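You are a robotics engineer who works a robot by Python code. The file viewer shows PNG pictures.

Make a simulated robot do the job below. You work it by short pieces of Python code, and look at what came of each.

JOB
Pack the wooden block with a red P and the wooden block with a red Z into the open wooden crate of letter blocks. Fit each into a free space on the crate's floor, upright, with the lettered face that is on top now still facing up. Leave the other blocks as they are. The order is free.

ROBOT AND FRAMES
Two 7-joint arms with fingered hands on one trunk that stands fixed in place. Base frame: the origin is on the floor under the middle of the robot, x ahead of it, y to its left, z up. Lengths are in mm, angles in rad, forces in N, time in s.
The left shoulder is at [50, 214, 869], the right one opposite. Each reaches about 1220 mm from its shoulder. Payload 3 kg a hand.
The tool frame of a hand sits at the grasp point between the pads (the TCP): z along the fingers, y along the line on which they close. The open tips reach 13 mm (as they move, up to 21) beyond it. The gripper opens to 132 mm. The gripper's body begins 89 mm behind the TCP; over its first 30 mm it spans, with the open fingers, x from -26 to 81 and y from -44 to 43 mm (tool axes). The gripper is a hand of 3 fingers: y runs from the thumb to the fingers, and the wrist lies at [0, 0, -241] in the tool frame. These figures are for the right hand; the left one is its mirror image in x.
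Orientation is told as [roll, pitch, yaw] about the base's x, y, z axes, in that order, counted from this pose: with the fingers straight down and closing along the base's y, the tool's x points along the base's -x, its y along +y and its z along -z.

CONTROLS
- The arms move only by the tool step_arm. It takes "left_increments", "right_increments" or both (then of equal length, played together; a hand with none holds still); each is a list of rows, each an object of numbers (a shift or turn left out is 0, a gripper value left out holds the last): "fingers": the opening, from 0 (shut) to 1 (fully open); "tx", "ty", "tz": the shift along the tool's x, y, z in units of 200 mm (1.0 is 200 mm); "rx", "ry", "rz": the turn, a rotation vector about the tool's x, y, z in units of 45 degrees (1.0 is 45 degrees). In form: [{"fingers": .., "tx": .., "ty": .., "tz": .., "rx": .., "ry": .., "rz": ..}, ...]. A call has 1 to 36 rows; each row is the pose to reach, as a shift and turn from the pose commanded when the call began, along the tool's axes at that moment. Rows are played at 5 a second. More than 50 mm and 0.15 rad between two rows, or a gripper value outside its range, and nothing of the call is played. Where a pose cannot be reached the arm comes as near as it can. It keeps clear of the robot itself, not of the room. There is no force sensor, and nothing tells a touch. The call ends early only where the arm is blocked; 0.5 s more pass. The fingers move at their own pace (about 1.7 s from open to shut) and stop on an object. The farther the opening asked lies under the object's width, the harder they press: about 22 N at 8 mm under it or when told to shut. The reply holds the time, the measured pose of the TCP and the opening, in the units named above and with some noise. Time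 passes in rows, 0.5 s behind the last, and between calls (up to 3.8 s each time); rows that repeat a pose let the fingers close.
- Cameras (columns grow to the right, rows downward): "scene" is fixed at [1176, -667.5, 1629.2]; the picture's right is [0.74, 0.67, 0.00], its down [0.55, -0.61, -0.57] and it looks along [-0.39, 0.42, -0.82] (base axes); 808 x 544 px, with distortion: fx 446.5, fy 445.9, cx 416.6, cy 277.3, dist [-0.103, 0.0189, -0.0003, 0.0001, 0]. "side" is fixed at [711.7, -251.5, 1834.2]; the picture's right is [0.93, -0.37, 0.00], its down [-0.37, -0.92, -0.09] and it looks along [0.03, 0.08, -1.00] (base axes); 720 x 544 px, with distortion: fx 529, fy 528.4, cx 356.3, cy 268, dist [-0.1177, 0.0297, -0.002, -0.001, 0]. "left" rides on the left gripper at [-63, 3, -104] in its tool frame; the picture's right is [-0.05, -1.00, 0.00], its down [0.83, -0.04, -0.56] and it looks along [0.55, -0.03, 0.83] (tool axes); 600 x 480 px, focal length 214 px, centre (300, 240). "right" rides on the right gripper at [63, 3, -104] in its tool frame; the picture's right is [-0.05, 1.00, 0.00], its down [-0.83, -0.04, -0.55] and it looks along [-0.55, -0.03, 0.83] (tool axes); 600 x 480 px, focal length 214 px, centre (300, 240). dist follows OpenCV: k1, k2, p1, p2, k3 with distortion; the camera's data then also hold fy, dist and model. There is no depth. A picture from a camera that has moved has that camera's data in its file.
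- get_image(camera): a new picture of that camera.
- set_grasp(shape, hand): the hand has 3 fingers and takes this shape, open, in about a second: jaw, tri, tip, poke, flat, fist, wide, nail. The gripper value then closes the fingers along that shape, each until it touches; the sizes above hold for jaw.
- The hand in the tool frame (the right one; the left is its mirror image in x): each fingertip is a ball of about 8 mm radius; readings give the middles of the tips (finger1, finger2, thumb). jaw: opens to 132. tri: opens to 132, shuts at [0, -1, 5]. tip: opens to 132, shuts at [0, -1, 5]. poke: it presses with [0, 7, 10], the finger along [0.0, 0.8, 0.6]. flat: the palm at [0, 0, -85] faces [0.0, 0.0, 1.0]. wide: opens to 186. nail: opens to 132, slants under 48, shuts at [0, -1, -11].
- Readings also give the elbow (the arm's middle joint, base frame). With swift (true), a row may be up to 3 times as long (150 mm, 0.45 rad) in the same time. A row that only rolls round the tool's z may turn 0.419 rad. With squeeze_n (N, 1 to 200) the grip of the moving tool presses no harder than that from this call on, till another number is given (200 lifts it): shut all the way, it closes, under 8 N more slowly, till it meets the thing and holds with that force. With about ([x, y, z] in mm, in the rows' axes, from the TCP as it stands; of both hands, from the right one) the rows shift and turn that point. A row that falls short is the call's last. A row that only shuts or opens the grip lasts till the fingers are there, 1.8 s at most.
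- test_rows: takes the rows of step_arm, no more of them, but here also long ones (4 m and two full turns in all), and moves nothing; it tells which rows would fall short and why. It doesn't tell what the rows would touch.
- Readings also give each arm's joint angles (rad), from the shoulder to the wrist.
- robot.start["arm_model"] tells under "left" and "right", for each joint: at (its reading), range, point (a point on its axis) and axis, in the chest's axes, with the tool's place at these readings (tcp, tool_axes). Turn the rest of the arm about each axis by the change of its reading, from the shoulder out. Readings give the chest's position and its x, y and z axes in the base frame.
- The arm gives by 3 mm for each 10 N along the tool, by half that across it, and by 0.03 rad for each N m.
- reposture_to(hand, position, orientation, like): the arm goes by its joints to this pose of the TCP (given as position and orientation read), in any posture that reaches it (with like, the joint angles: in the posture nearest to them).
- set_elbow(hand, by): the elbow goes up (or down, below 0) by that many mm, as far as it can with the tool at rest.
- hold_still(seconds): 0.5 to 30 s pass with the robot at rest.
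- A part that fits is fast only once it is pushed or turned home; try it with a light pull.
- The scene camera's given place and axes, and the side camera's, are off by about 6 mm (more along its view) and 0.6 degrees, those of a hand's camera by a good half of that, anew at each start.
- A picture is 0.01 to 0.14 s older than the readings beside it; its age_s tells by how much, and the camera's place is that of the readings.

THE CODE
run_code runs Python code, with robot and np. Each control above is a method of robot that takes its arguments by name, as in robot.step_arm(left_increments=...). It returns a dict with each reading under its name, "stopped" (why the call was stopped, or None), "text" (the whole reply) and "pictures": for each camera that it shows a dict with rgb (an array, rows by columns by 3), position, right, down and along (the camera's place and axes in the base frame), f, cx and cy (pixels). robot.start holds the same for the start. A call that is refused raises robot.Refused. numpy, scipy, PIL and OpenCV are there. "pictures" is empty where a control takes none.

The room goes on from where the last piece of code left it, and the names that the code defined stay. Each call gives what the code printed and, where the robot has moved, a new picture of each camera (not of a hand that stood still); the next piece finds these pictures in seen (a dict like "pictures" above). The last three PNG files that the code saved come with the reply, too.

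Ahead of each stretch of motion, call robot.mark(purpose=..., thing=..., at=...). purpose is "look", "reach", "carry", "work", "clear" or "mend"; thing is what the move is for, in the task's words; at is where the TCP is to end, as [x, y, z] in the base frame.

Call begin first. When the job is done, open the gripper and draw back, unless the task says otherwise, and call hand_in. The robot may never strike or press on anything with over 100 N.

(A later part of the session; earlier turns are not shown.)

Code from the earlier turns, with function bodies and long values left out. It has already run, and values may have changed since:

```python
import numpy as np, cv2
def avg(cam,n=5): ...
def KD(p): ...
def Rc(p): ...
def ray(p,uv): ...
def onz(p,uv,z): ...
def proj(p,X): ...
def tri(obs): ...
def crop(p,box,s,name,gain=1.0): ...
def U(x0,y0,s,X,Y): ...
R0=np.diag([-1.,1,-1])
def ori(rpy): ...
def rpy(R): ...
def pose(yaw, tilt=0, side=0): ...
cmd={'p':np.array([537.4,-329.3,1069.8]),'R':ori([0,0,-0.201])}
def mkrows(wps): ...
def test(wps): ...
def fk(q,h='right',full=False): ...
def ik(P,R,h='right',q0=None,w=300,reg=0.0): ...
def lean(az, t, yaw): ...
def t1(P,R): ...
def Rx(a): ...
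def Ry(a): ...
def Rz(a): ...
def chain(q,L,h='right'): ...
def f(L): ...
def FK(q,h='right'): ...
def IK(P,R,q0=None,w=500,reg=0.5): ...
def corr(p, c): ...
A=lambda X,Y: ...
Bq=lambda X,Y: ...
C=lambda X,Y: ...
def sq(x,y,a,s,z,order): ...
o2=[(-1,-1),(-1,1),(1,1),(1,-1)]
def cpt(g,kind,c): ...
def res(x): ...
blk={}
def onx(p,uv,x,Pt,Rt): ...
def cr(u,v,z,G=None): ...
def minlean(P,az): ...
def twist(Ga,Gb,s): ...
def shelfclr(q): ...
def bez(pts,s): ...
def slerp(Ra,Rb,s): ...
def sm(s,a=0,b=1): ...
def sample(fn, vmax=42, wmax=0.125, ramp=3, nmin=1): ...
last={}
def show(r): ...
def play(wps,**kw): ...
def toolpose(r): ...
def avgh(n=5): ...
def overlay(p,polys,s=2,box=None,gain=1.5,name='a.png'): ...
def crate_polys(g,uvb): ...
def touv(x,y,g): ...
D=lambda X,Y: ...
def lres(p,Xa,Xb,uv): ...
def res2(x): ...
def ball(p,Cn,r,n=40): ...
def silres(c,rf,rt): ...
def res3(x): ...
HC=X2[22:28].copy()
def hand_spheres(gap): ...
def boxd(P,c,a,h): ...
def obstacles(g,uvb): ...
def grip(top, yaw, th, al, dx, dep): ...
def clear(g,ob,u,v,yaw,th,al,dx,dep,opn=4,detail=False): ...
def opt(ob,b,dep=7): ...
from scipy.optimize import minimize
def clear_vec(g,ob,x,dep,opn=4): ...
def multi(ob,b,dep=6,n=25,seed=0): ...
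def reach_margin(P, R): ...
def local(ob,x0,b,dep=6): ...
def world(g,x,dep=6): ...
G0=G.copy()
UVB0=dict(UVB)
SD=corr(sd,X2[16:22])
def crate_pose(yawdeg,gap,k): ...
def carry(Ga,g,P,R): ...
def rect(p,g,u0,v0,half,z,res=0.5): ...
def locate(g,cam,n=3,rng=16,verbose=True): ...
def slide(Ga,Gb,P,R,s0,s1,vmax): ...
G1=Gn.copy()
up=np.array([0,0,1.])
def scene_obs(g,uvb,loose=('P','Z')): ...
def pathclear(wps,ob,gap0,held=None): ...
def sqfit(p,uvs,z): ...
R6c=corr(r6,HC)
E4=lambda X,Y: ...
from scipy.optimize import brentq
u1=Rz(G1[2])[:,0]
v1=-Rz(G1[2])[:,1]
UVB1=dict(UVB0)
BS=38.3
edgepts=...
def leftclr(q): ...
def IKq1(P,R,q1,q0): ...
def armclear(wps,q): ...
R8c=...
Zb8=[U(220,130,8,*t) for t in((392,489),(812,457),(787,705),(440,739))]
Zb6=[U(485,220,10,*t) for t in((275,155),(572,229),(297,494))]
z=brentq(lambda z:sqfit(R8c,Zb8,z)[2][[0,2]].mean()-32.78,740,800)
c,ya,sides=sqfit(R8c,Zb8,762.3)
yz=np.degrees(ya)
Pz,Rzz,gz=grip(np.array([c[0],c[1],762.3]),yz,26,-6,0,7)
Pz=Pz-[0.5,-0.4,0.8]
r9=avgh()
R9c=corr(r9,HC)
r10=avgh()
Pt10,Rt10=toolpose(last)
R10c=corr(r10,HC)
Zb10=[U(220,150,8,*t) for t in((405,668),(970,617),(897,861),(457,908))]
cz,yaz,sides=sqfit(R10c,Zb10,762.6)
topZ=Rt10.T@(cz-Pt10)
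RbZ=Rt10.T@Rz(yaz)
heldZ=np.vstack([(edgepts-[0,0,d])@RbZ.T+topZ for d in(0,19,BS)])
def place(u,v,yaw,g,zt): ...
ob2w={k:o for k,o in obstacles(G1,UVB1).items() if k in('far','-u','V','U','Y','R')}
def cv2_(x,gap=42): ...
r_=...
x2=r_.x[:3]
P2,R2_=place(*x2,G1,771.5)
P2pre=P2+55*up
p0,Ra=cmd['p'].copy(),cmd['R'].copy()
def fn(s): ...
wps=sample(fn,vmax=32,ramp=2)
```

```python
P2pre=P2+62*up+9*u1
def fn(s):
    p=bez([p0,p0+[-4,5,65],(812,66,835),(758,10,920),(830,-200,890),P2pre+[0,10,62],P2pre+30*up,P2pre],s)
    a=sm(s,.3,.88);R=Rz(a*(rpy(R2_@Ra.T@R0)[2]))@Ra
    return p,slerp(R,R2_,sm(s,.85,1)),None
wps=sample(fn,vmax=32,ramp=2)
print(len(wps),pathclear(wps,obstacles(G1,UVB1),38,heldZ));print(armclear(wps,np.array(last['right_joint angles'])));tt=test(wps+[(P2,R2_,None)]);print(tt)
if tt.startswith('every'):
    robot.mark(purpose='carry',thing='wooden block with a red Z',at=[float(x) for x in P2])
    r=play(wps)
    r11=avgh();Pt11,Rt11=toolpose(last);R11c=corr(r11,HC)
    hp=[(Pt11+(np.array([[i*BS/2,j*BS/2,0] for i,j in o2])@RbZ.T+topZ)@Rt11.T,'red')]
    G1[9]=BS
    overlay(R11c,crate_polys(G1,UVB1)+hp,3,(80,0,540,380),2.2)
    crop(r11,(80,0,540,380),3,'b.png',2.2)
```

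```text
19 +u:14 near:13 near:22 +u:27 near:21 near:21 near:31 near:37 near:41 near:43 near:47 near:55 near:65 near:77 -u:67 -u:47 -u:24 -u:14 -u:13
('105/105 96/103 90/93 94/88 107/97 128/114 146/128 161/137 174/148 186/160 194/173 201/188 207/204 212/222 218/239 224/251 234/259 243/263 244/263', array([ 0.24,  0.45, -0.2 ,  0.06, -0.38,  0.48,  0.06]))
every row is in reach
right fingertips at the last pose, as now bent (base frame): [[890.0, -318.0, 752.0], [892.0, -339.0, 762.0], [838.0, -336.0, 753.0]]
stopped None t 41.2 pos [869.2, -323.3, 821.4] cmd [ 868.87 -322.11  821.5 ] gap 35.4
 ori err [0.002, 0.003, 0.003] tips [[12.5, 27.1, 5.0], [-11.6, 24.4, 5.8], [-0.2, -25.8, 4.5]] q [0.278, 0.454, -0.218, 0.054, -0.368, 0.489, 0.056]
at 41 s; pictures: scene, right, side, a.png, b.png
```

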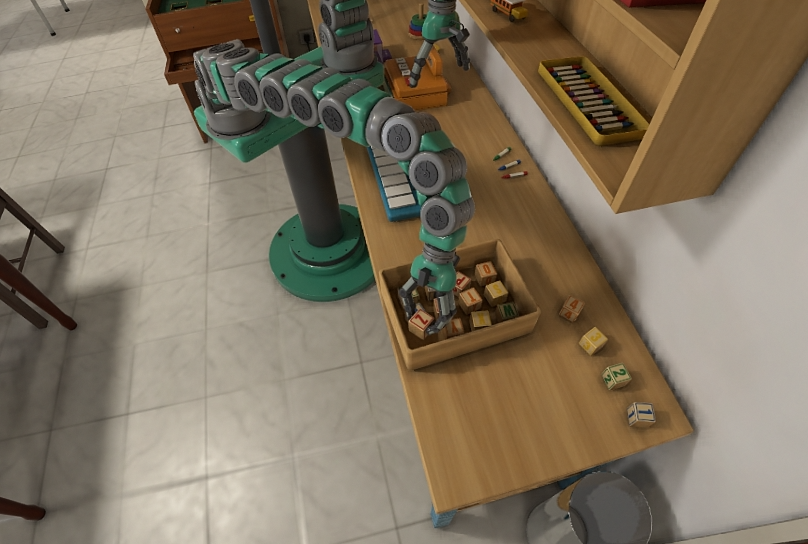

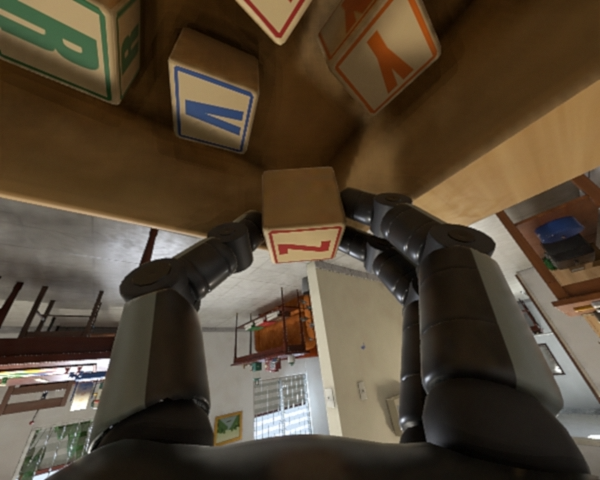

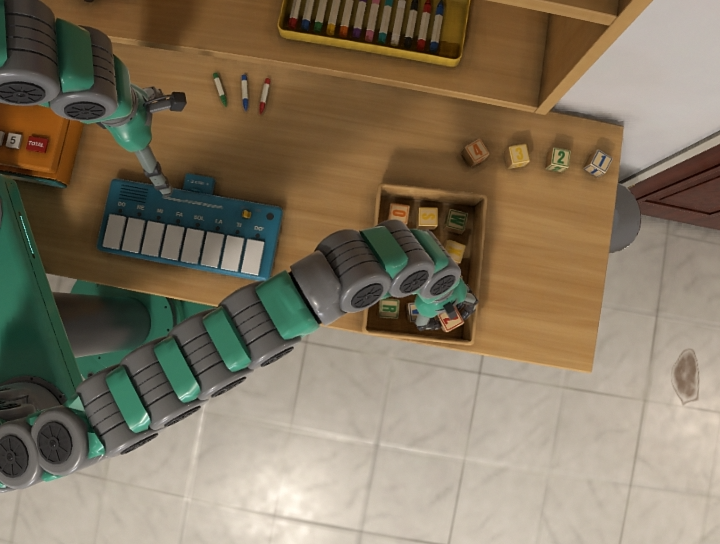

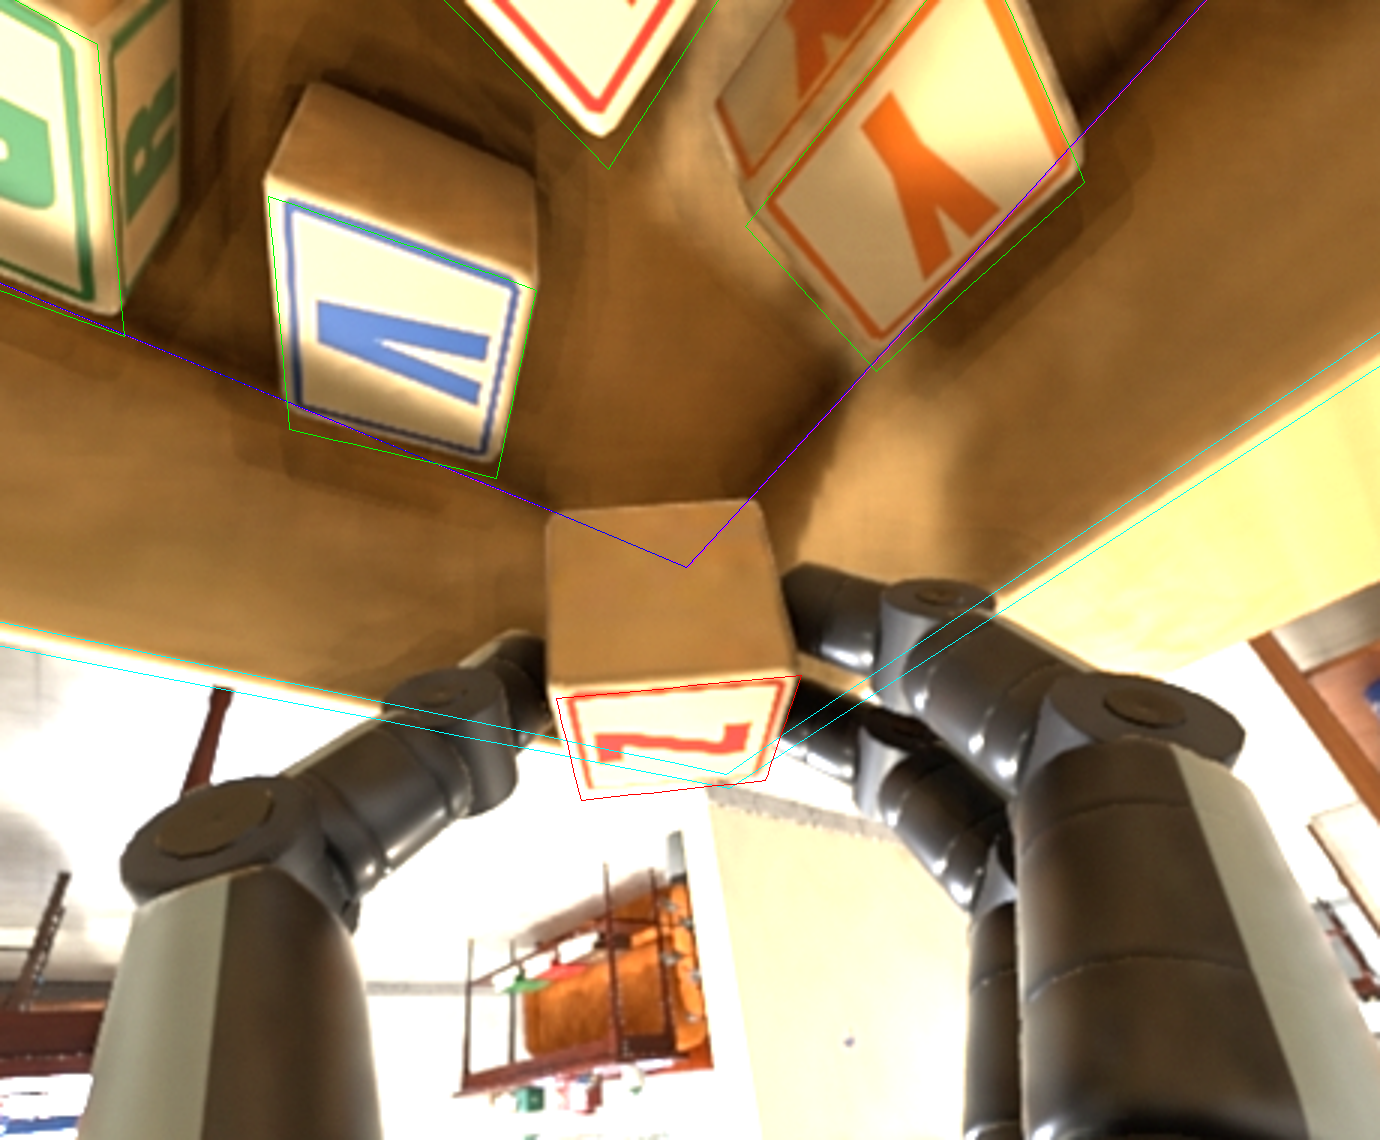

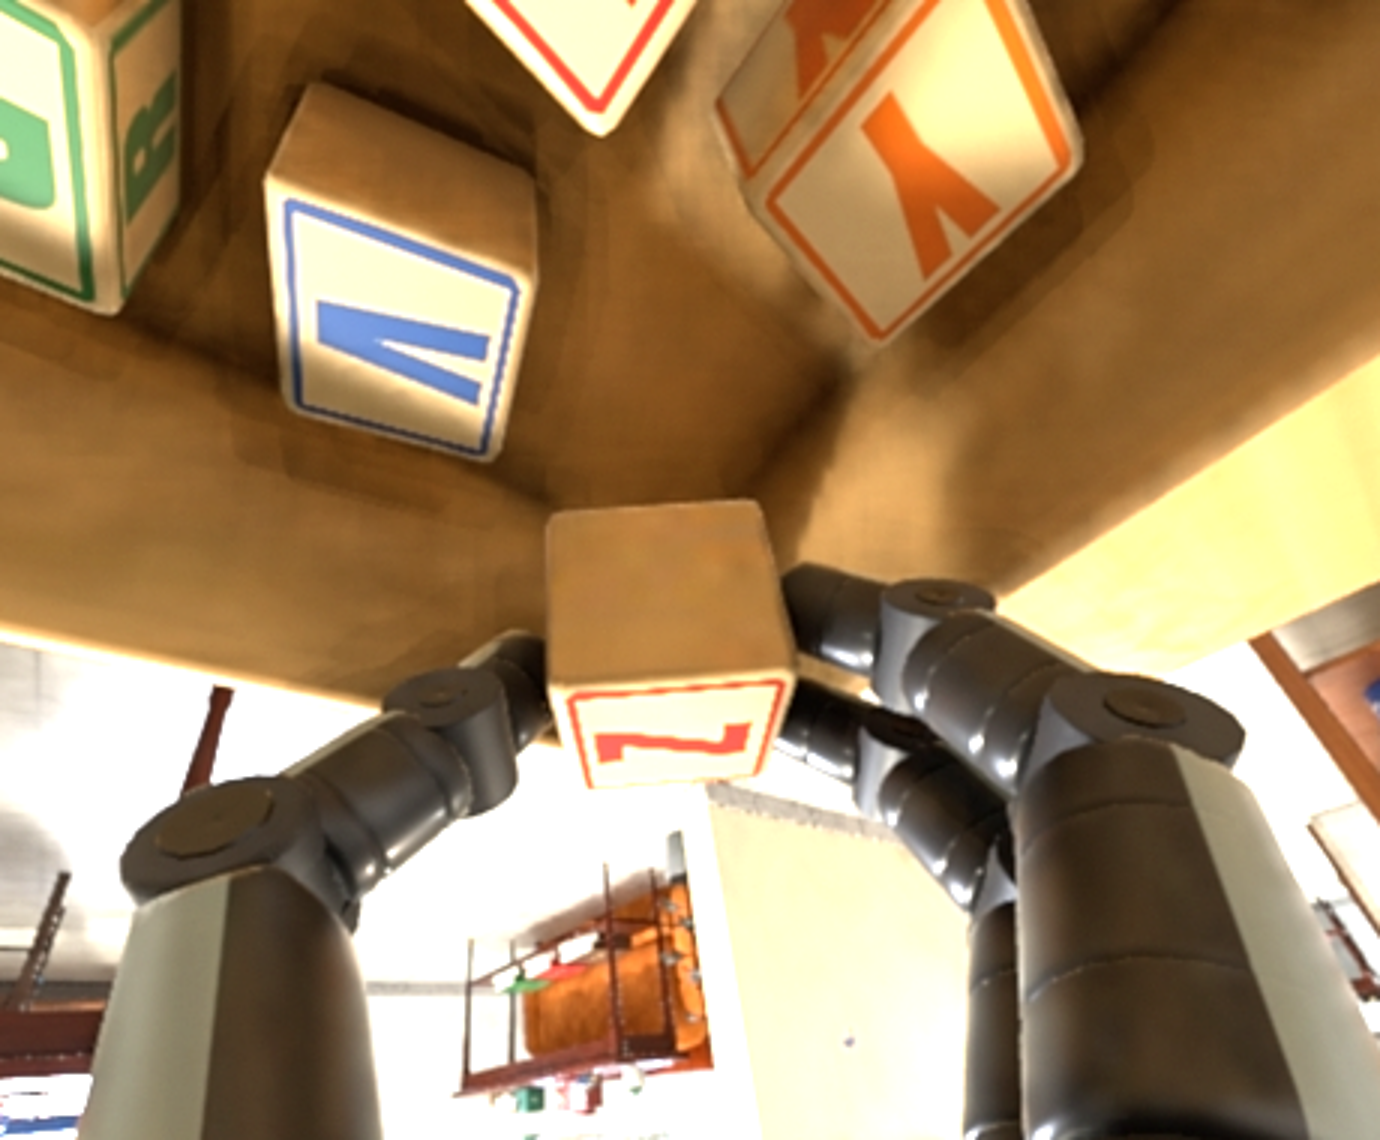

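```python
F3=lambda X,Y:U(80,0,3,X,Y)
Vb=[F3(289,203),F3(516,285),F3(485,455),F3(297,406)]
z=brentq(lambda z:sqfit(R11c,Vb,z)[2].mean()-32.78,740,800);c,ya,sd_=sqfit(R11c,Vb,z);print(z,np.array(touv(c[0],c[1],G1)),UVB0['V'][:2],sd_)
for z in(769,771.5,774):
    c,ya,sd_=sqfit(R11c,Vb,z);Yc=np.array([onz(R11c,F3(*t),z) for t in((772,204),(878,338),(1066,160))]);yc=(Yc[0]+Yc[2])/2
    print(z,'V',np.array(touv(c[0],c[1],G1))-UVB0['V'][:2],sd_,'Y',np.array(touv(yc[0],yc[1],G1))-UVB0['Y'][:2],np.linalg.norm(Yc[0]-Yc[1]).round(1),np.linalg.norm(Yc[2]-Yc[1]).round(1))
print('-u wall foot',[np.array(touv(*onz(R11c,F3(*t),733.3)[:2],G1)) for t in((150,325),(260,372),(520,482),(548,496))])
print('far wall foot',[np.array(touv(*onz(R11c,F3(*t),733.3)[:2],G1)) for t in((1165,12),(1095,92),(830,385),(765,470))])
for zr in(809,812,815):
  print(zr,'-u rim outer',[np.array(touv(*onz(R11c,F3(*t),zr)[:2],G1)) for t in((0,641),(370,710))],'far rim outer',[np.array(touv(*onz(R11c,F3(*t),zr)[:2],G1)) for t in((1378,355),(1000,597))])
print(Rt11.T@(r11['position']-Pt11),Rt10.T@(r10['position']-Pt10),Rt11.T@r11['along']*100,Rt10.T@r10['along']*100)
crop(r11,(230,150,380,280),8,'a.png',2.0)
```

```text
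772.5523820432898 [49.07 99.54] (np.float64(46.23034319381733), np.float64(100.6914563505514)) [32.18 32.89 33.36 32.69]
769 V [ 0.73 -0.87] [33.18 33.9  34.38 33.7 ] Y [ 1.97 -0.42] 32.6 34.4
771.5 V [ 2.21 -1.07] [32.48 33.19 33.66 32.99] Y [ 2.07 -1.89] 31.9 33.7
774 V [ 3.7  -1.26] [31.78 32.48 32.94 32.28] Y [ 2.18 -3.35] 31.2 32.9
-u wall foot [array([ 4.67, 56.36]), array([ 4.69, 76.76]), array([  5.07, 140.57]), array([  4.43, 149.55])]
far wall foot [array([151.06, 198.89]), array([138.75, 199.07]), array([ 71.19, 197.98]), array([ 42.87, 200.63])]
809 -u rim outer [array([-10.36,  53.95]), array([ -8.71, 111.94])] far rim outer [array([137.88, 212.52]), array([ 80.34, 210.38])]
812 -u rim outer [array([-5.49, 55.34]), array([ -3.91, 111.12])] far rim outer [array([137.11, 207.88]), array([ 81.75, 205.83])]
815 -u rim outer [array([-0.63, 56.72]), array([  0.89, 110.31])] far rim outer [array([136.34, 203.25]), array([ 83.17, 201.27])]
[  65.57    1.64 -105.37] [  63.01    1.4  -103.4 ] [-55.39  -2.95  83.21] [-55.25  -2.73  83.3 ]
at 41 s; pictures: a.png
```

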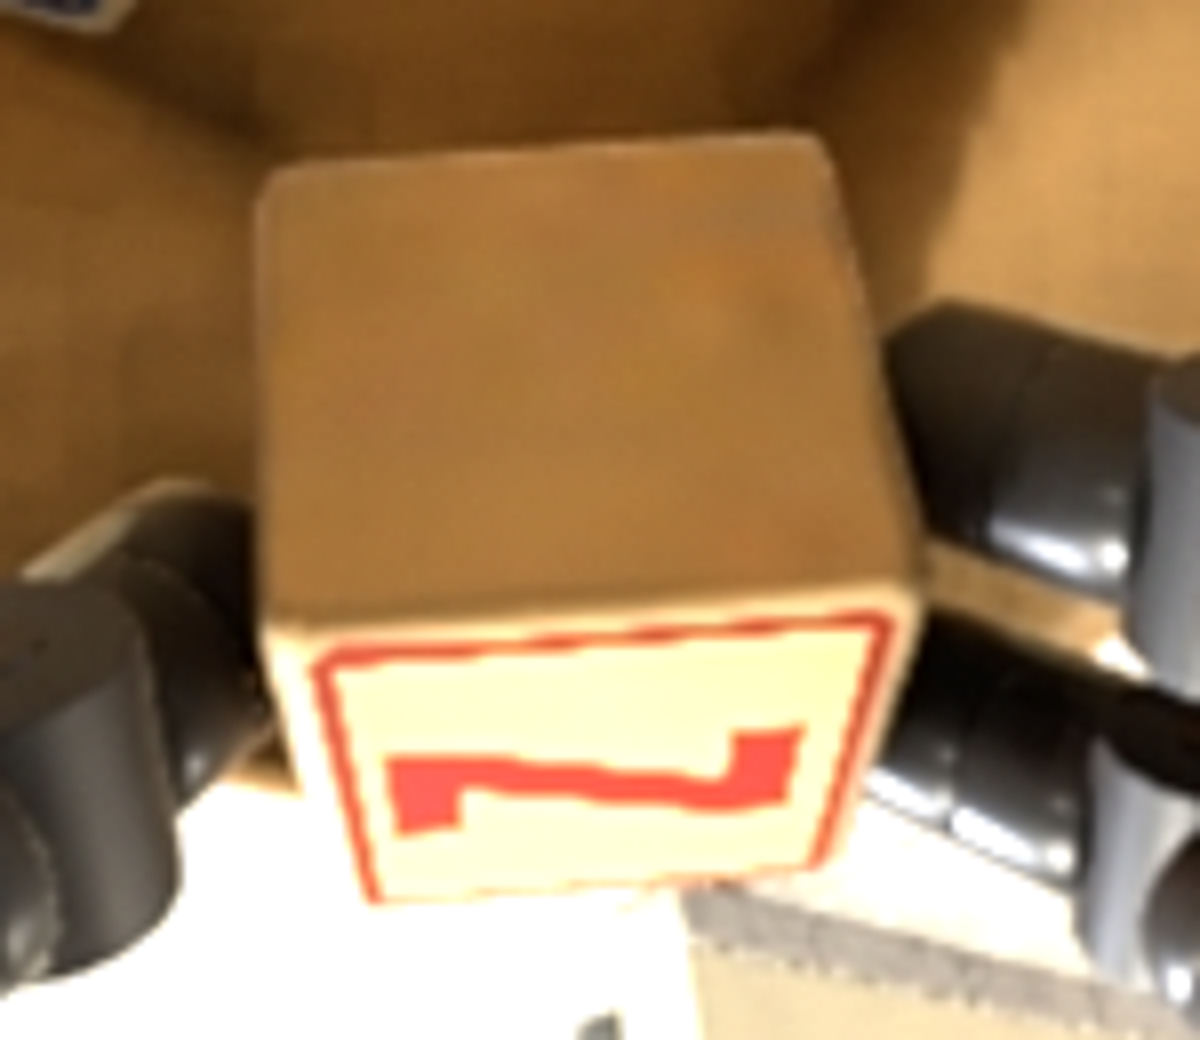

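```python
P2f=P2+0.7*u1-0.3*v1+[-0.2,0.5,0]
p0=cmd['p'].copy();d0=np.r_[(p0-P2f)[:2],0]
wps=[(P2f+d0*a+h*up,R2_,None) for a,h in((.55,57),(.1,47),(0,34),(0,21),(0,11),(0,4),(0,0))]
print(pathclear(wps,obstacles(G1,UVB1),37,heldZ))
robot.mark(purpose='carry',thing='wooden block with a red Z',at=[float(x) for x in P2f])
r=play(wps)
r12=avgh();Pt12,Rt12=toolpose(last);R12c=corr(r12,HC);print(Rt12.T@(r12['position']-Pt12))
hp=[(Pt12+(np.array([[i*BS/2,j*BS/2,0] for i,j in o2])@RbZ.T+topZ)@Rt12.T,'red')]
overlay(R12c,crate_polys(G1,UVB1)+hp,3,(80,0,540,380),2.6)
```

```text
-u:10 -u:6 V:5 V:5 V:5 V:4 V:3
stopped None t 42.9 pos [862.5, -327.2, 759.5] cmd [ 864.46 -328.77  759.5 ] gap 35.4
 ori err [0.002, 0.005, 0.003] tips [[12.5, 27.1, 5.0], [-11.6, 24.4, 5.8], [-0.2, -25.8, 4.5]] q [0.304, 0.469, -0.234, 0.077, -0.393, 0.447, 0.117]
[  61.25    4.08 -102.55]
at 43 s; pictures: scene, right, side, a.png
```

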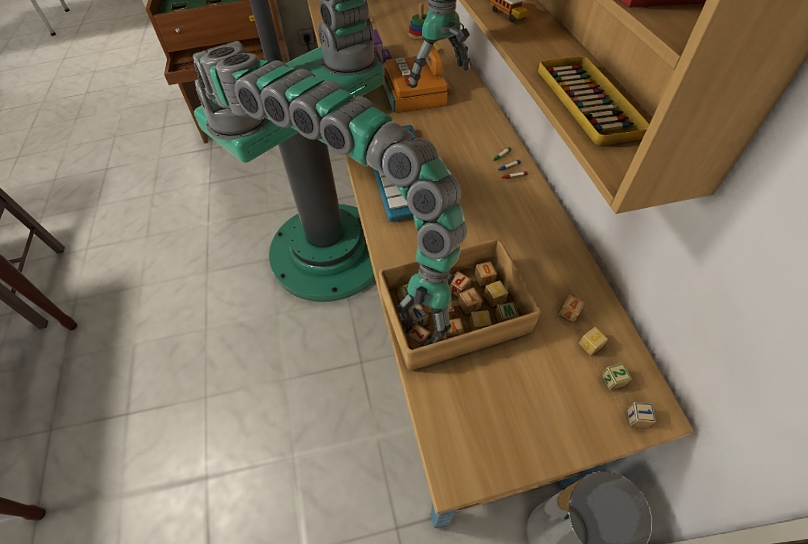

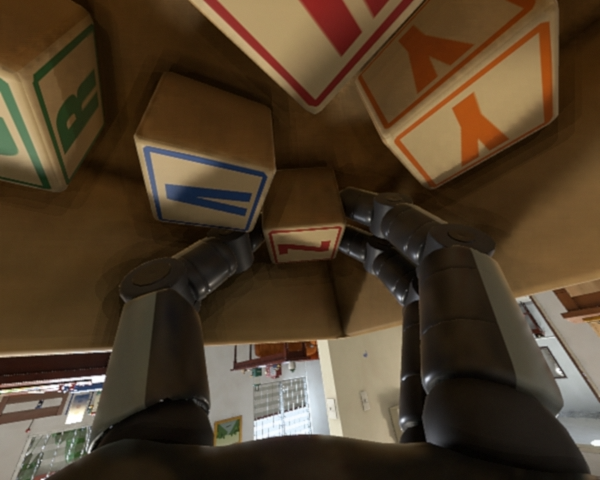

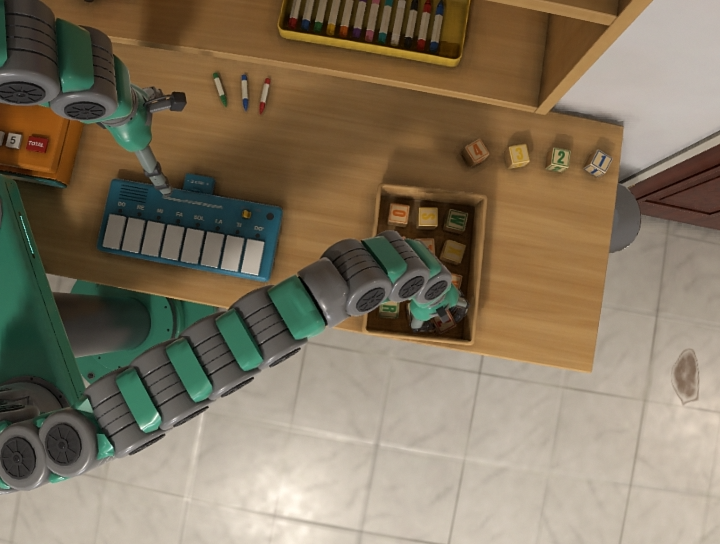

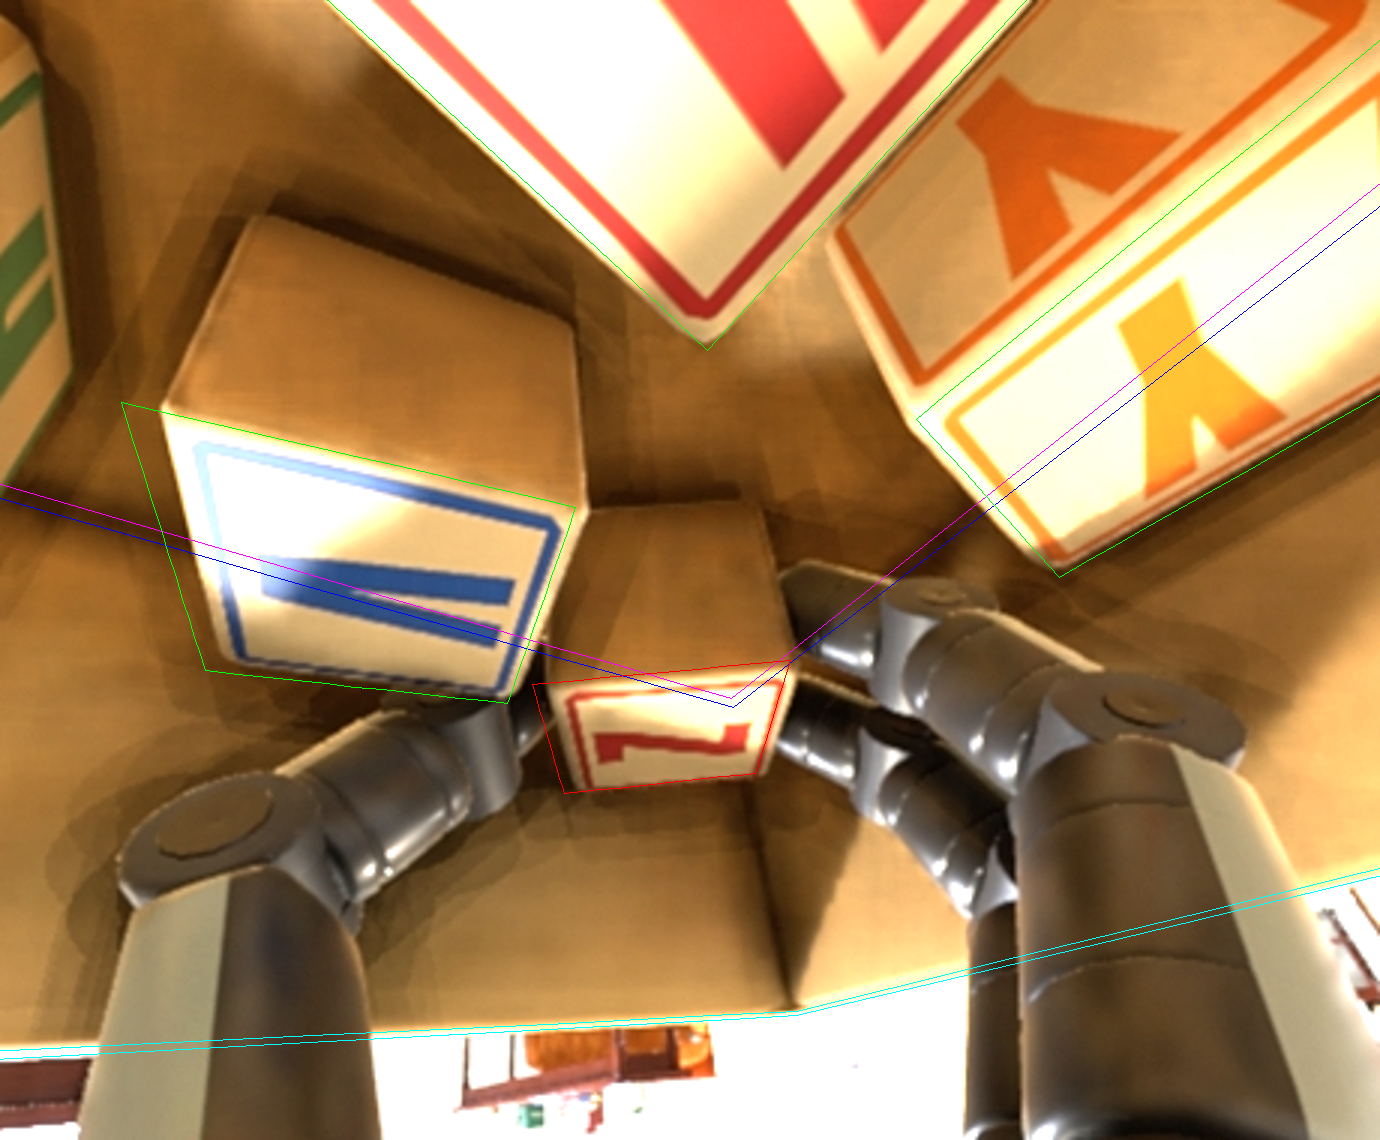

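```python
Vb2=[F3(201,448),F3(556,526),F3(504,692),F3(241,657)]
Zb12=[F3(572,696),F3(781,682),F3(755,774),F3(590,786)]
for nm,b in(('V',Vb2),('Z',Zb12)):
    z=brentq(lambda z:sqfit(R12c,b,z)[2][[0,2]].mean()-32.78,740,790);c,ya,sd_=sqfit(R12c,b,z);print(nm,z,np.array(touv(c[0],c[1],G1)),sd_)
print(np.array([tri([(R11c,a),(R12c,b)])[0] for a,b in zip(Vb,Vb2)]))
print(r12['position'],r11['position'],r10['position'])
```

```text
V 771.0470255963171 [ 46.13 102.47] [32.29 32.79 33.27 31.81]
Z 771.4919355613445 [ 32.05 154.49] [32.58 32.73 32.98 32.01]
[[ 815.2  -269.26  775.96]
 [ 844.33 -275.7   779.15]
 [ 835.8  -308.63  775.05]
 [ 804.29 -301.19  772.86]]
[ 846.2 -228.5  824.9] [ 849.6 -219.9  887.2] [793.2  54.4 815.5]
at 43 s; pictures: none, as the robot has not moved
```

```python
UVB2=dict(UVB1);UVB2['Z']=(32,154.5,np.radians(x2[2])-np.pi/2)
p0,Ra=cmd['p'].copy(),cmd['R'].copy()
rise=[(p0+d*up,Ra,None) for d in(5,15,29)]+[(p0+d*up+e*u1,Ra,None) for d,e in((48,2),(68,5),(82,7))]
print(pathclear(rise,obstacles(G1,UVB2),42))
robot.mark(purpose='clear',thing='wooden block with a red Z',at=[float(x) for x in rise[-1][0]])
r=play([(p0,Ra,43/132)]+rise)
r13=avgh();R13c=corr(r13,HC)
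overlay(R13c,crate_polys(G1,UVB2),3,(80,0,540,380),2.4)
locate(G1,'scene');
```

```text
Z:1 Z:1 far:5 -u:9 -u:14 -u:24
stopped None t 45.4 pos [867.0, -322.2, 841.0] cmd [ 867.79 -322.61  841.5 ] gap 41.7
 ori err [0.002, 0.003, 0.002] tips [[12.1, 29.5, 4.9], [-11.7, 28.7, 5.8], [0.2, -29.8, 4.1]] q [0.286, 0.447, -0.223, 0.051, -0.354, 0.499, 0.044]
scene {'R': (1.0, 1.5, 0.47), 'Q': (0.0, -1.0, 0.32), 'O': (0.0, -0.5, 0.93), 'V': (0.0, 0.0, 0.83), 'U': (15.0, -15.5, 0.3), 'T': (0.0, 0.0, 0.9), 'S': (0.0, 0.0, 0.93), 'Y': (0.0, 4.0, 0.45), 'X': (0.0, 0.5, 0.69), 'W': (0.0, 0.0, 0.92)}
  crate at [ 868.85 -210.47] 61.6 expected [ 868.91 -210.5 ] 61.6 max resid 0.3
at 45 s; pictures: scene, right, side, a.png
```

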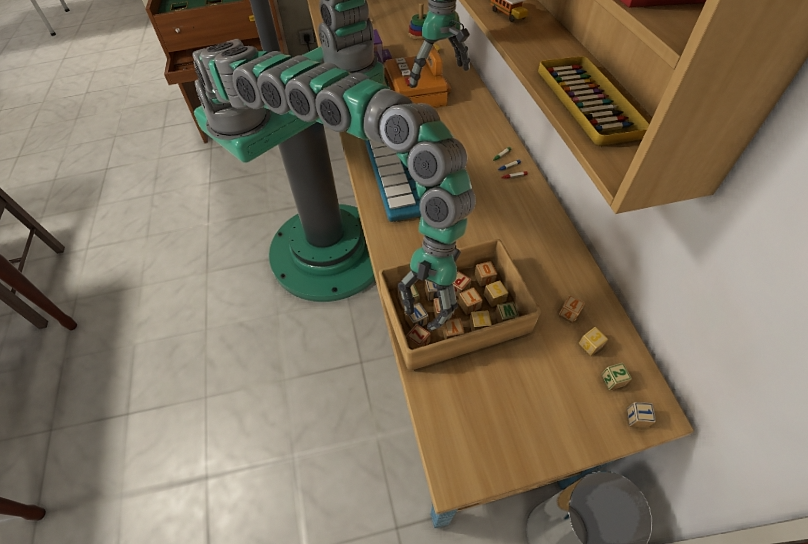

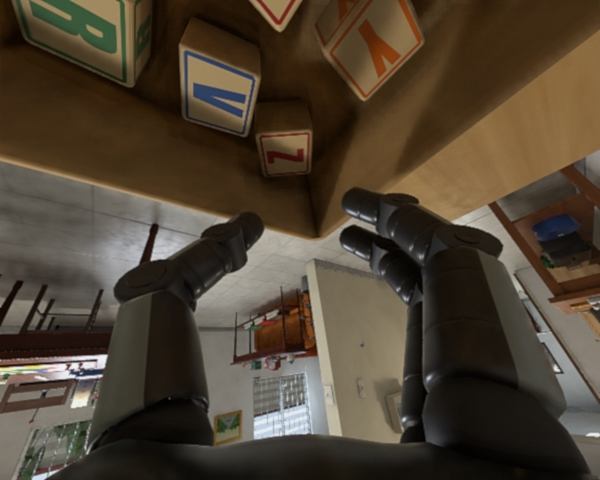

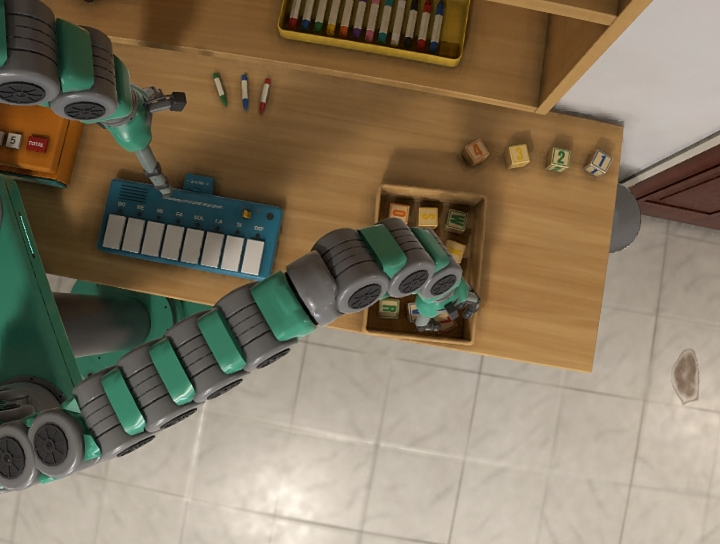

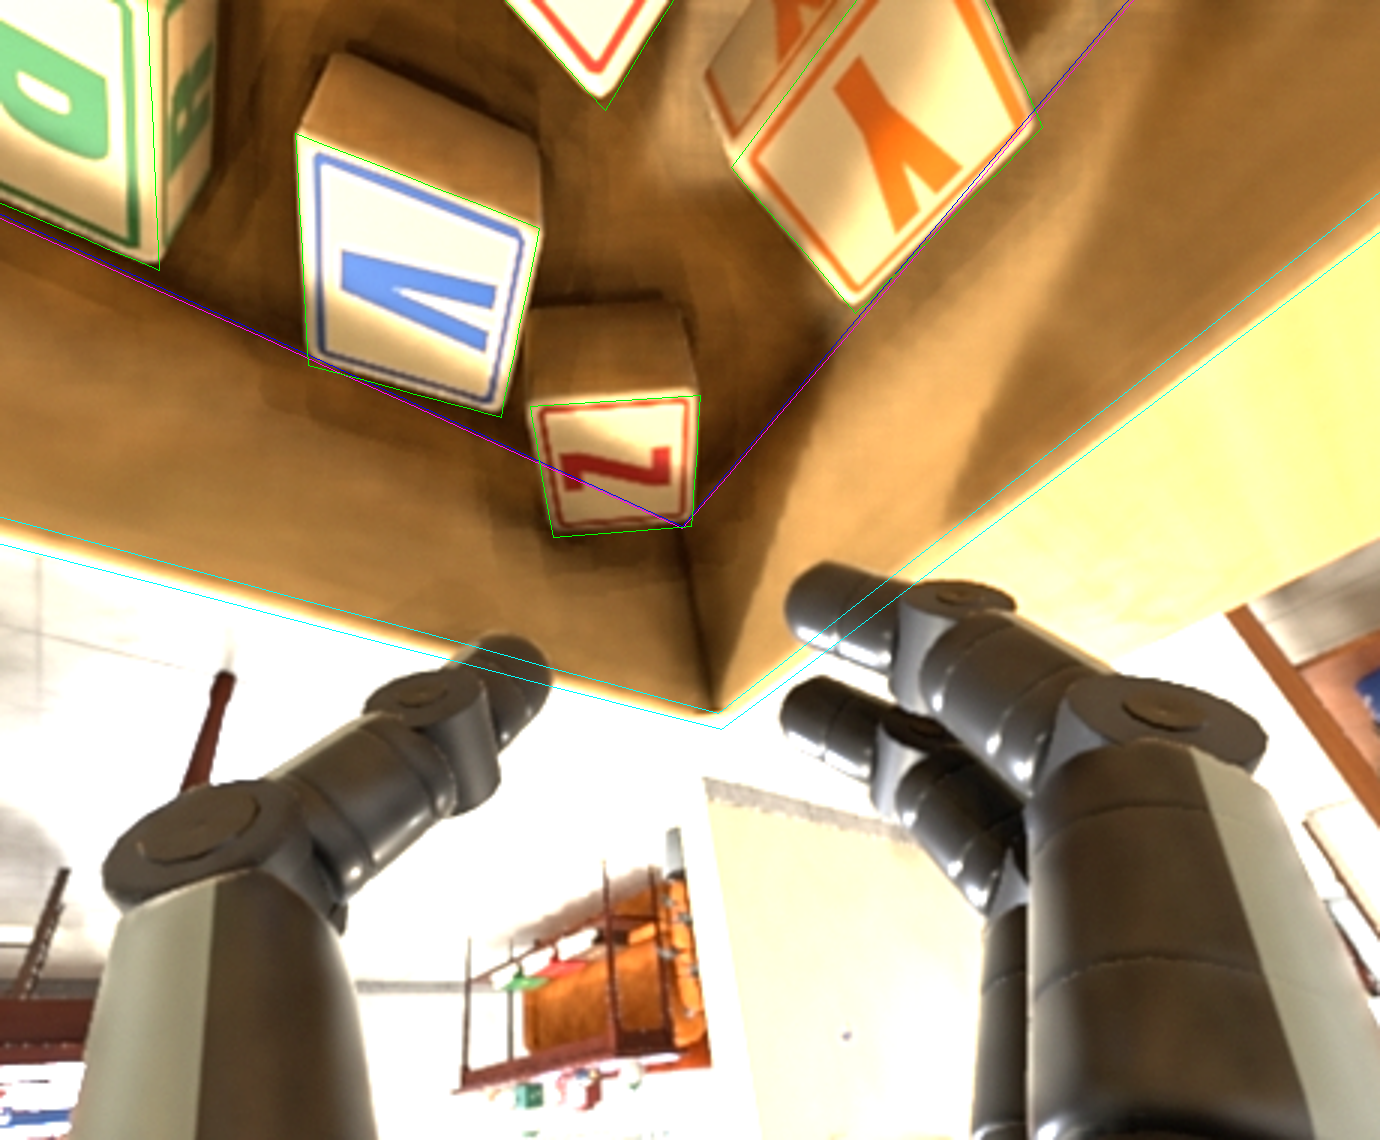

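```python
Gh=G1.copy();Gh[:3]=G0[:3]
def pushpose(g,th,uc=165,z=778):
    v=-Rz(g[2])[:,1];f2=np.array([-12,74,5.]);tb=np.array([0,-75,4.])
    y=brentq(lambda y:(pose(y,th)@f2)@v+7.6-(pose(y,th)@tb)@v-8.3,np.degrees(g[2])-110,np.degrees(g[2])-70)
    R=pose(y,th);mid=R@(f2+tb)/2
    return cr(uc,-g[5]-0.5-8,z,g)-mid,R
for th in(40,45,50):
    Pq,Rq=pushpose(G1,th);Pe,Re=carry(G1,Gh,Pq,Rq);print(th,Pq,Pe,reach_margin(Pe,Re)[0],(Pq+Rq@np.array([81,3,-89.]))[2])
Pq,Rq=pushpose(G1,45)
def hand_spheres(gap):
    out=[]
    t=(gap-40)/92
    for x,pts in((12,None),(-12,None),(0,'t')):
        if pts: J=np.array([[x,-30,-90,12.5],[x,-53-5*t,-46.5-3*t,11.7],[x,-37-33*t,-14.5-3*t,9.6],[x,-28.7-46*t,3.8,8.3]])
        else: J=np.array([[x,30,-90,11],[x,50+5*t,-46.5-4*t,10.5],[x,42+26*t,-14-5*t,9],[x,27.4+46.6*t,5,7.6]])
        for a,b,n in zip(J[:-1],J[1:],(8,8,8)): out.append(np.linspace(a,b,n,endpoint=False))
        out.append(J[-1:])
    out.append(np.array([[x,y,-101,14] for x in(-14,14) for y in(-32,-16,0,16,32)]+[[68,3,-104,19]]))
    return np.vstack(out)
Pq0=Pq-12*v1
p0,Ra=cmd['p'].copy(),cmd['R'].copy()
def fn(s):
    return bez([p0,p0+[-15,10,35],(770,-190,885),Pq0-35*v1+95*up,Pq0-30*v1+10*up,Pq0],s),slerp(Ra,Rq,sm(s,.03,.85)),(43+89*sm(s,.05,.6))/132
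toW=sample(fn,vmax=30,wmax=0.14,ramp=2)
ob=obstacles(G1,UVB2);kc=(onz(SD,(283,208),745)+onz(SD,(100,258),745))/2;print('kb',kc,onz(SD,(283,208),745),onz(SD,(270,282),745))
ob['kb']=(np.r_[kc[:2],740],np.radians(-31),np.array([185,80,20.]))
print(len(toW),pathclear(toW,ob,43));print(armclear(toW,np.array(last['right_joint angles'])))
push=slide(G1,Gh,Pq,Rq,0,1,16);print(len(push),test(toW+[push[len(push)//2],push[-1]]));print(np.array([w[0] for w in toW]))
```

```text
40 [ 770.87 -129.56  777.59] [ 998.88 -230.32  777.59] -6 793.7026333888955
45 [ 770.94 -129.56  776.94] [ 998.95 -230.34  776.94] 5 782.5961940777127
50 [ 771.07 -129.58  776.3 ] [ 999.07 -230.4   776.3 ] 14 771.4547749543403
kb [446.28  39.07 745.  ] [647.5   13.17 745.  ] [ 565.29 -120.94  745.  ]
13 -u:30 -u:40 -u:50 -u:56 near:49 near:39 near:36 near:30 near:23 near:25 near:28 near:20 near:13
('242/266 237/259 229/240 222/213 218/183 215/152 215/122 218/98 225/75 235/58 245/49 249/49 250/52', array([ 0.13,  0.25, -0.59,  0.4 , -0.18,  0.07,  0.  ]))
18 every row is in reach
right fingertips at the last pose, as now bent (base frame): [[1014.0, -206.0, 764.0], [1028.0, -217.0, 781.0], [981.0, -254.0, 774.0]]
[[ 863.29 -318.38  848.67]
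 [ 852.67 -305.36  857.61]
 [ 836.48 -282.98  865.05]
 [ 820.56 -259.47  868.83]
 [ 805.01 -235.44  869.93]
 [ 789.92 -211.15  868.43]
 [ 775.5  -186.92  863.93]
 [ 762.87 -164.51  856.14]
 [ 752.54 -144.56  844.37]
 [ 745.26 -127.3   825.84]
 [ 745.64 -118.12  799.2 ]
 [ 753.43 -120.2   782.19]
 [ 760.39 -123.85  776.94]]
at 45 s; pictures: scene, side
```

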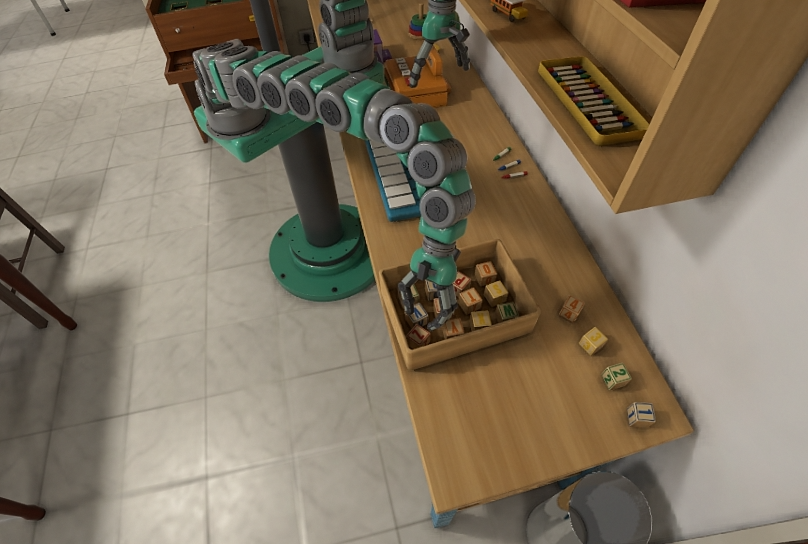

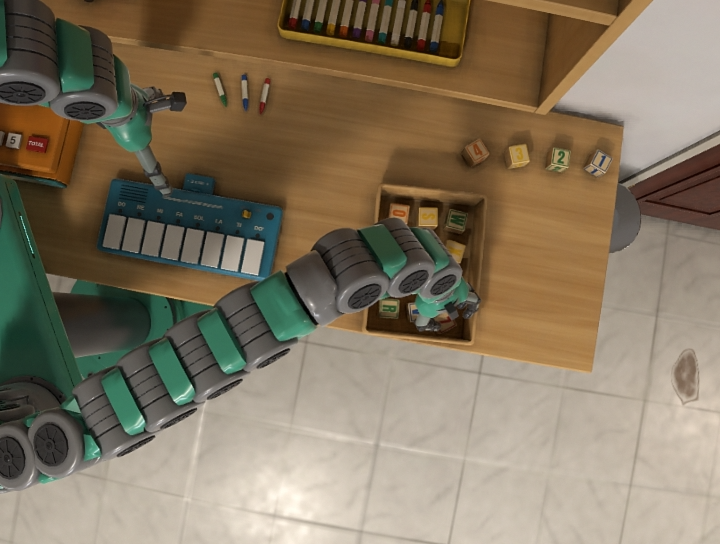

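```python
def pushpose(g,th,al=-10,uc=163,z=776):
    v=-Rz(g[2])[:,1];f2=np.array([-12,74,5.]);tb=np.array([0,-75,4.])
    y=brentq(lambda y:(pose(y,th,al)@f2)@v+7.6-(pose(y,th,al)@tb)@v-8.3,np.degrees(g[2])-115,np.degrees(g[2])-65)
    R=pose(y,th,al);mid=R@(f2+tb)/2
    return cr(uc,-g[5]-0.5-8,z,g)-mid,R
def pushfn(s,Ge=None): return (*pushpose(twist(G1,Gh if Ge is None else Ge,s),24+17*s),None)
Pq,Rq,_=pushfn(0);Pe,Re,_=pushfn(1);print(Pq,Pe,[reach_margin(*pushfn(s)[:2])[0] for s in(0,.5,.8,1)])
print(Pq+np.array([[12,74,5],[-12,74,5],[0,-75,4]])@Rq.T,Pe+np.array([[12,74,5],[-12,74,5],[0,-75,4]])@Re.T)
Pq0=Pq-12*v1
def fn(s):
    return bez([p0,p0+[-15,10,35],(770,-190,885),Pq0-30*v1+95*up,Pq0-25*v1+10*up,Pq0],s),slerp(Ra,Rq,sm(s,.03,.85)),(43+89*sm(s,.05,.6))/132
toW=sample(fn,vmax=28,wmax=0.14,ramp=2)
push=sample(pushfn,vmax=16,ramp=2)
print(len(toW),pathclear(toW,ob,43));s_,q=armclear(toW,np.array(last['right_joint angles']));print(s_,q);print(armclear(push,q))
for q1 in(-.3,-.1,.1,.3):
    qq,e=IKq1(Pq0-20*v1+30*up,Rq,q1,q);print(qq,round(e,1),leftclr(qq))
tt=test(toW+push);print(len(push),tt)
```

```text
[ 769.92 -131.7   777.69] [ 997.51 -231.67  775.47] [120, 118, 60, 20]
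[[ 792.46  -60.07  780.05]
 [ 811.76  -70.48  789.81]
 [ 741.24 -199.36  762.19]] [[1043.49 -172.28  773.58]
 [1055.45 -185.89  789.33]
 [ 949.9  -288.33  762.67]]
13 -u:30 -u:40 -u:49 -u:55 near:50 near:39 near:33 near:30 near:28 near:27 near:25 near:20 near:13
242/266 238/262 235/250 233/229 233/207 234/190 237/178 242/172 248/174 256/172 264/170 267/170 268/174 [-0.12  0.27 -0.07  0.41 -0.19  0.09 -0.71]
('266/182 262/183 257/183 251/183 246/183 242/184 237/186 232/188 228/191 224/195 221/198 217/202 214/206 211/209 208/211 206/211 204/211 204/210', array([ 0.16,  0.53, -0.2 ,  0.02, -0.62,  0.34, -0.33]))
[-0.3   0.25  0.13  0.42 -0.82  0.12 -0.3 ] 0.0 (172, array([ 588., -114., 1105.]))
[-0.1   0.25 -0.12  0.42  0.03  0.1  -0.84] 0.0 (163, array([ 564., -107., 1135.]))
[ 0.1   0.23 -0.35  0.4   0.76  0.13 -1.29] 0.0 (152, array([ 546.,  -97., 1145.]))
[ 0.3   0.21 -0.54  0.37  1.11  0.18 -1.37] 0.0 (141, array([ 525.,  -89., 1147.]))
18 every row is in reach
right fingertips at the last pose, as now bent (base frame): [[1013.0, -205.0, 767.0], [1026.0, -219.0, 782.0], [980.0, -255.0, 768.0]]
at 45 s; pictures: scene, side
```

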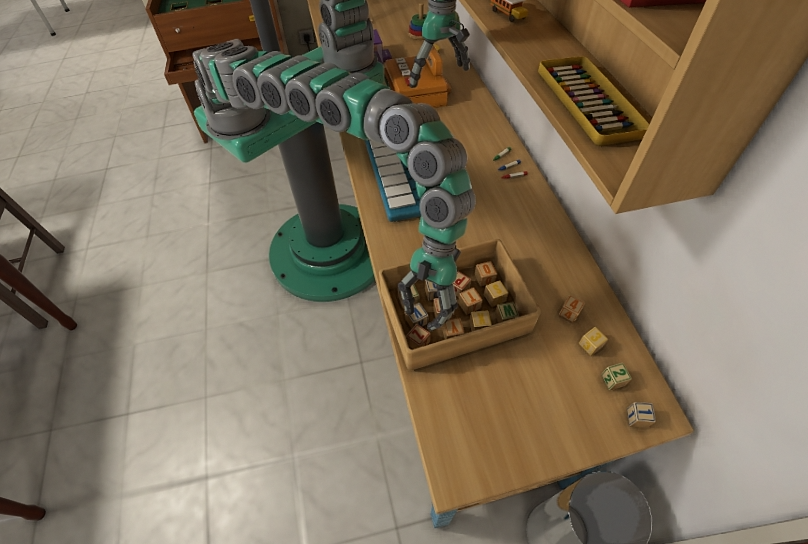

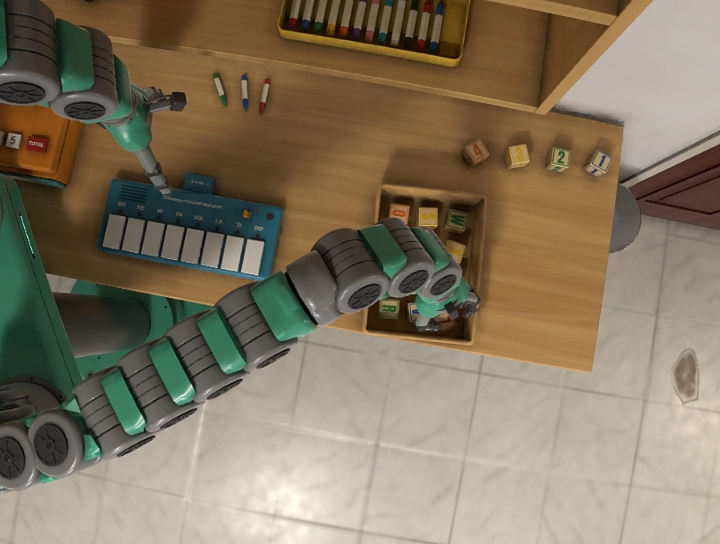

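```python
robot.mark(purpose='reach',thing='open wooden crate of letter blocks',at=[float(x) for x in Pq])
r=play(toW,squeeze_n=200)
locate(G1,'side');locate(G1,'scene');
sdm=avg('side');scm=avg('scene')
crop(sdm,(350,170,510,360),6,'a.png',1.5)
```

```text
stopped None t 48.5 pos [761.2, -125.8, 777.2] cmd [ 759.37 -125.99  777.69] gap 131.6
 ori err [-0.005, 0.002, 0.001] tips [[12.1, 73.4, 5.2], [-12.4, 73.9, 3.9], [-0.4, -75.6, 3.9]] q [-0.096, 0.276, -0.089, 0.403, -0.103, 0.091, -0.77]
side {'R': (0.0, 0.0, 0.93), 'Q': (0.0, -0.5, 0.96), 'O': (0.0, 0.0, 0.94), 'V': (0.0, 0.0, 0.94), 'U': (0.0, 0.0, 0.96), 'T': (0.0, -0.5, 0.95), 'S': (0.0, -0.5, 0.91), 'Y': (0.0, 0.0, 0.96), 'X': (0.0, -0.5, 0.97), 'W': (0.0, 0.0, 0.96)}
  crate at [ 868.74 -210.41] 61.6 expected [ 868.91 -210.5 ] 61.6 max resid 0.3
scene {'R': (0.0, 0.0, 0.94), 'Q': (0.0, -0.5, 0.89), 'O': (0.0, -0.5, 0.93), 'V': (0.0, 0.0, 0.94), 'U': (0.0, 0.0, 0.91), 'T': (0.0, 0.0, 0.9), 'S': (0.0, 0.0, 0.93), 'Y': (0.0, 0.0, 0.93), 'X': (-0.5, 0.0, 0.95), 'W': (0.0, 0.0, 0.94)}
  crate at [ 868.8 -210.5] 61.6 expected [ 868.91 -210.5 ] 61.6 max resid 0.4
at 48 s; pictures: scene, right, side, a.png
```

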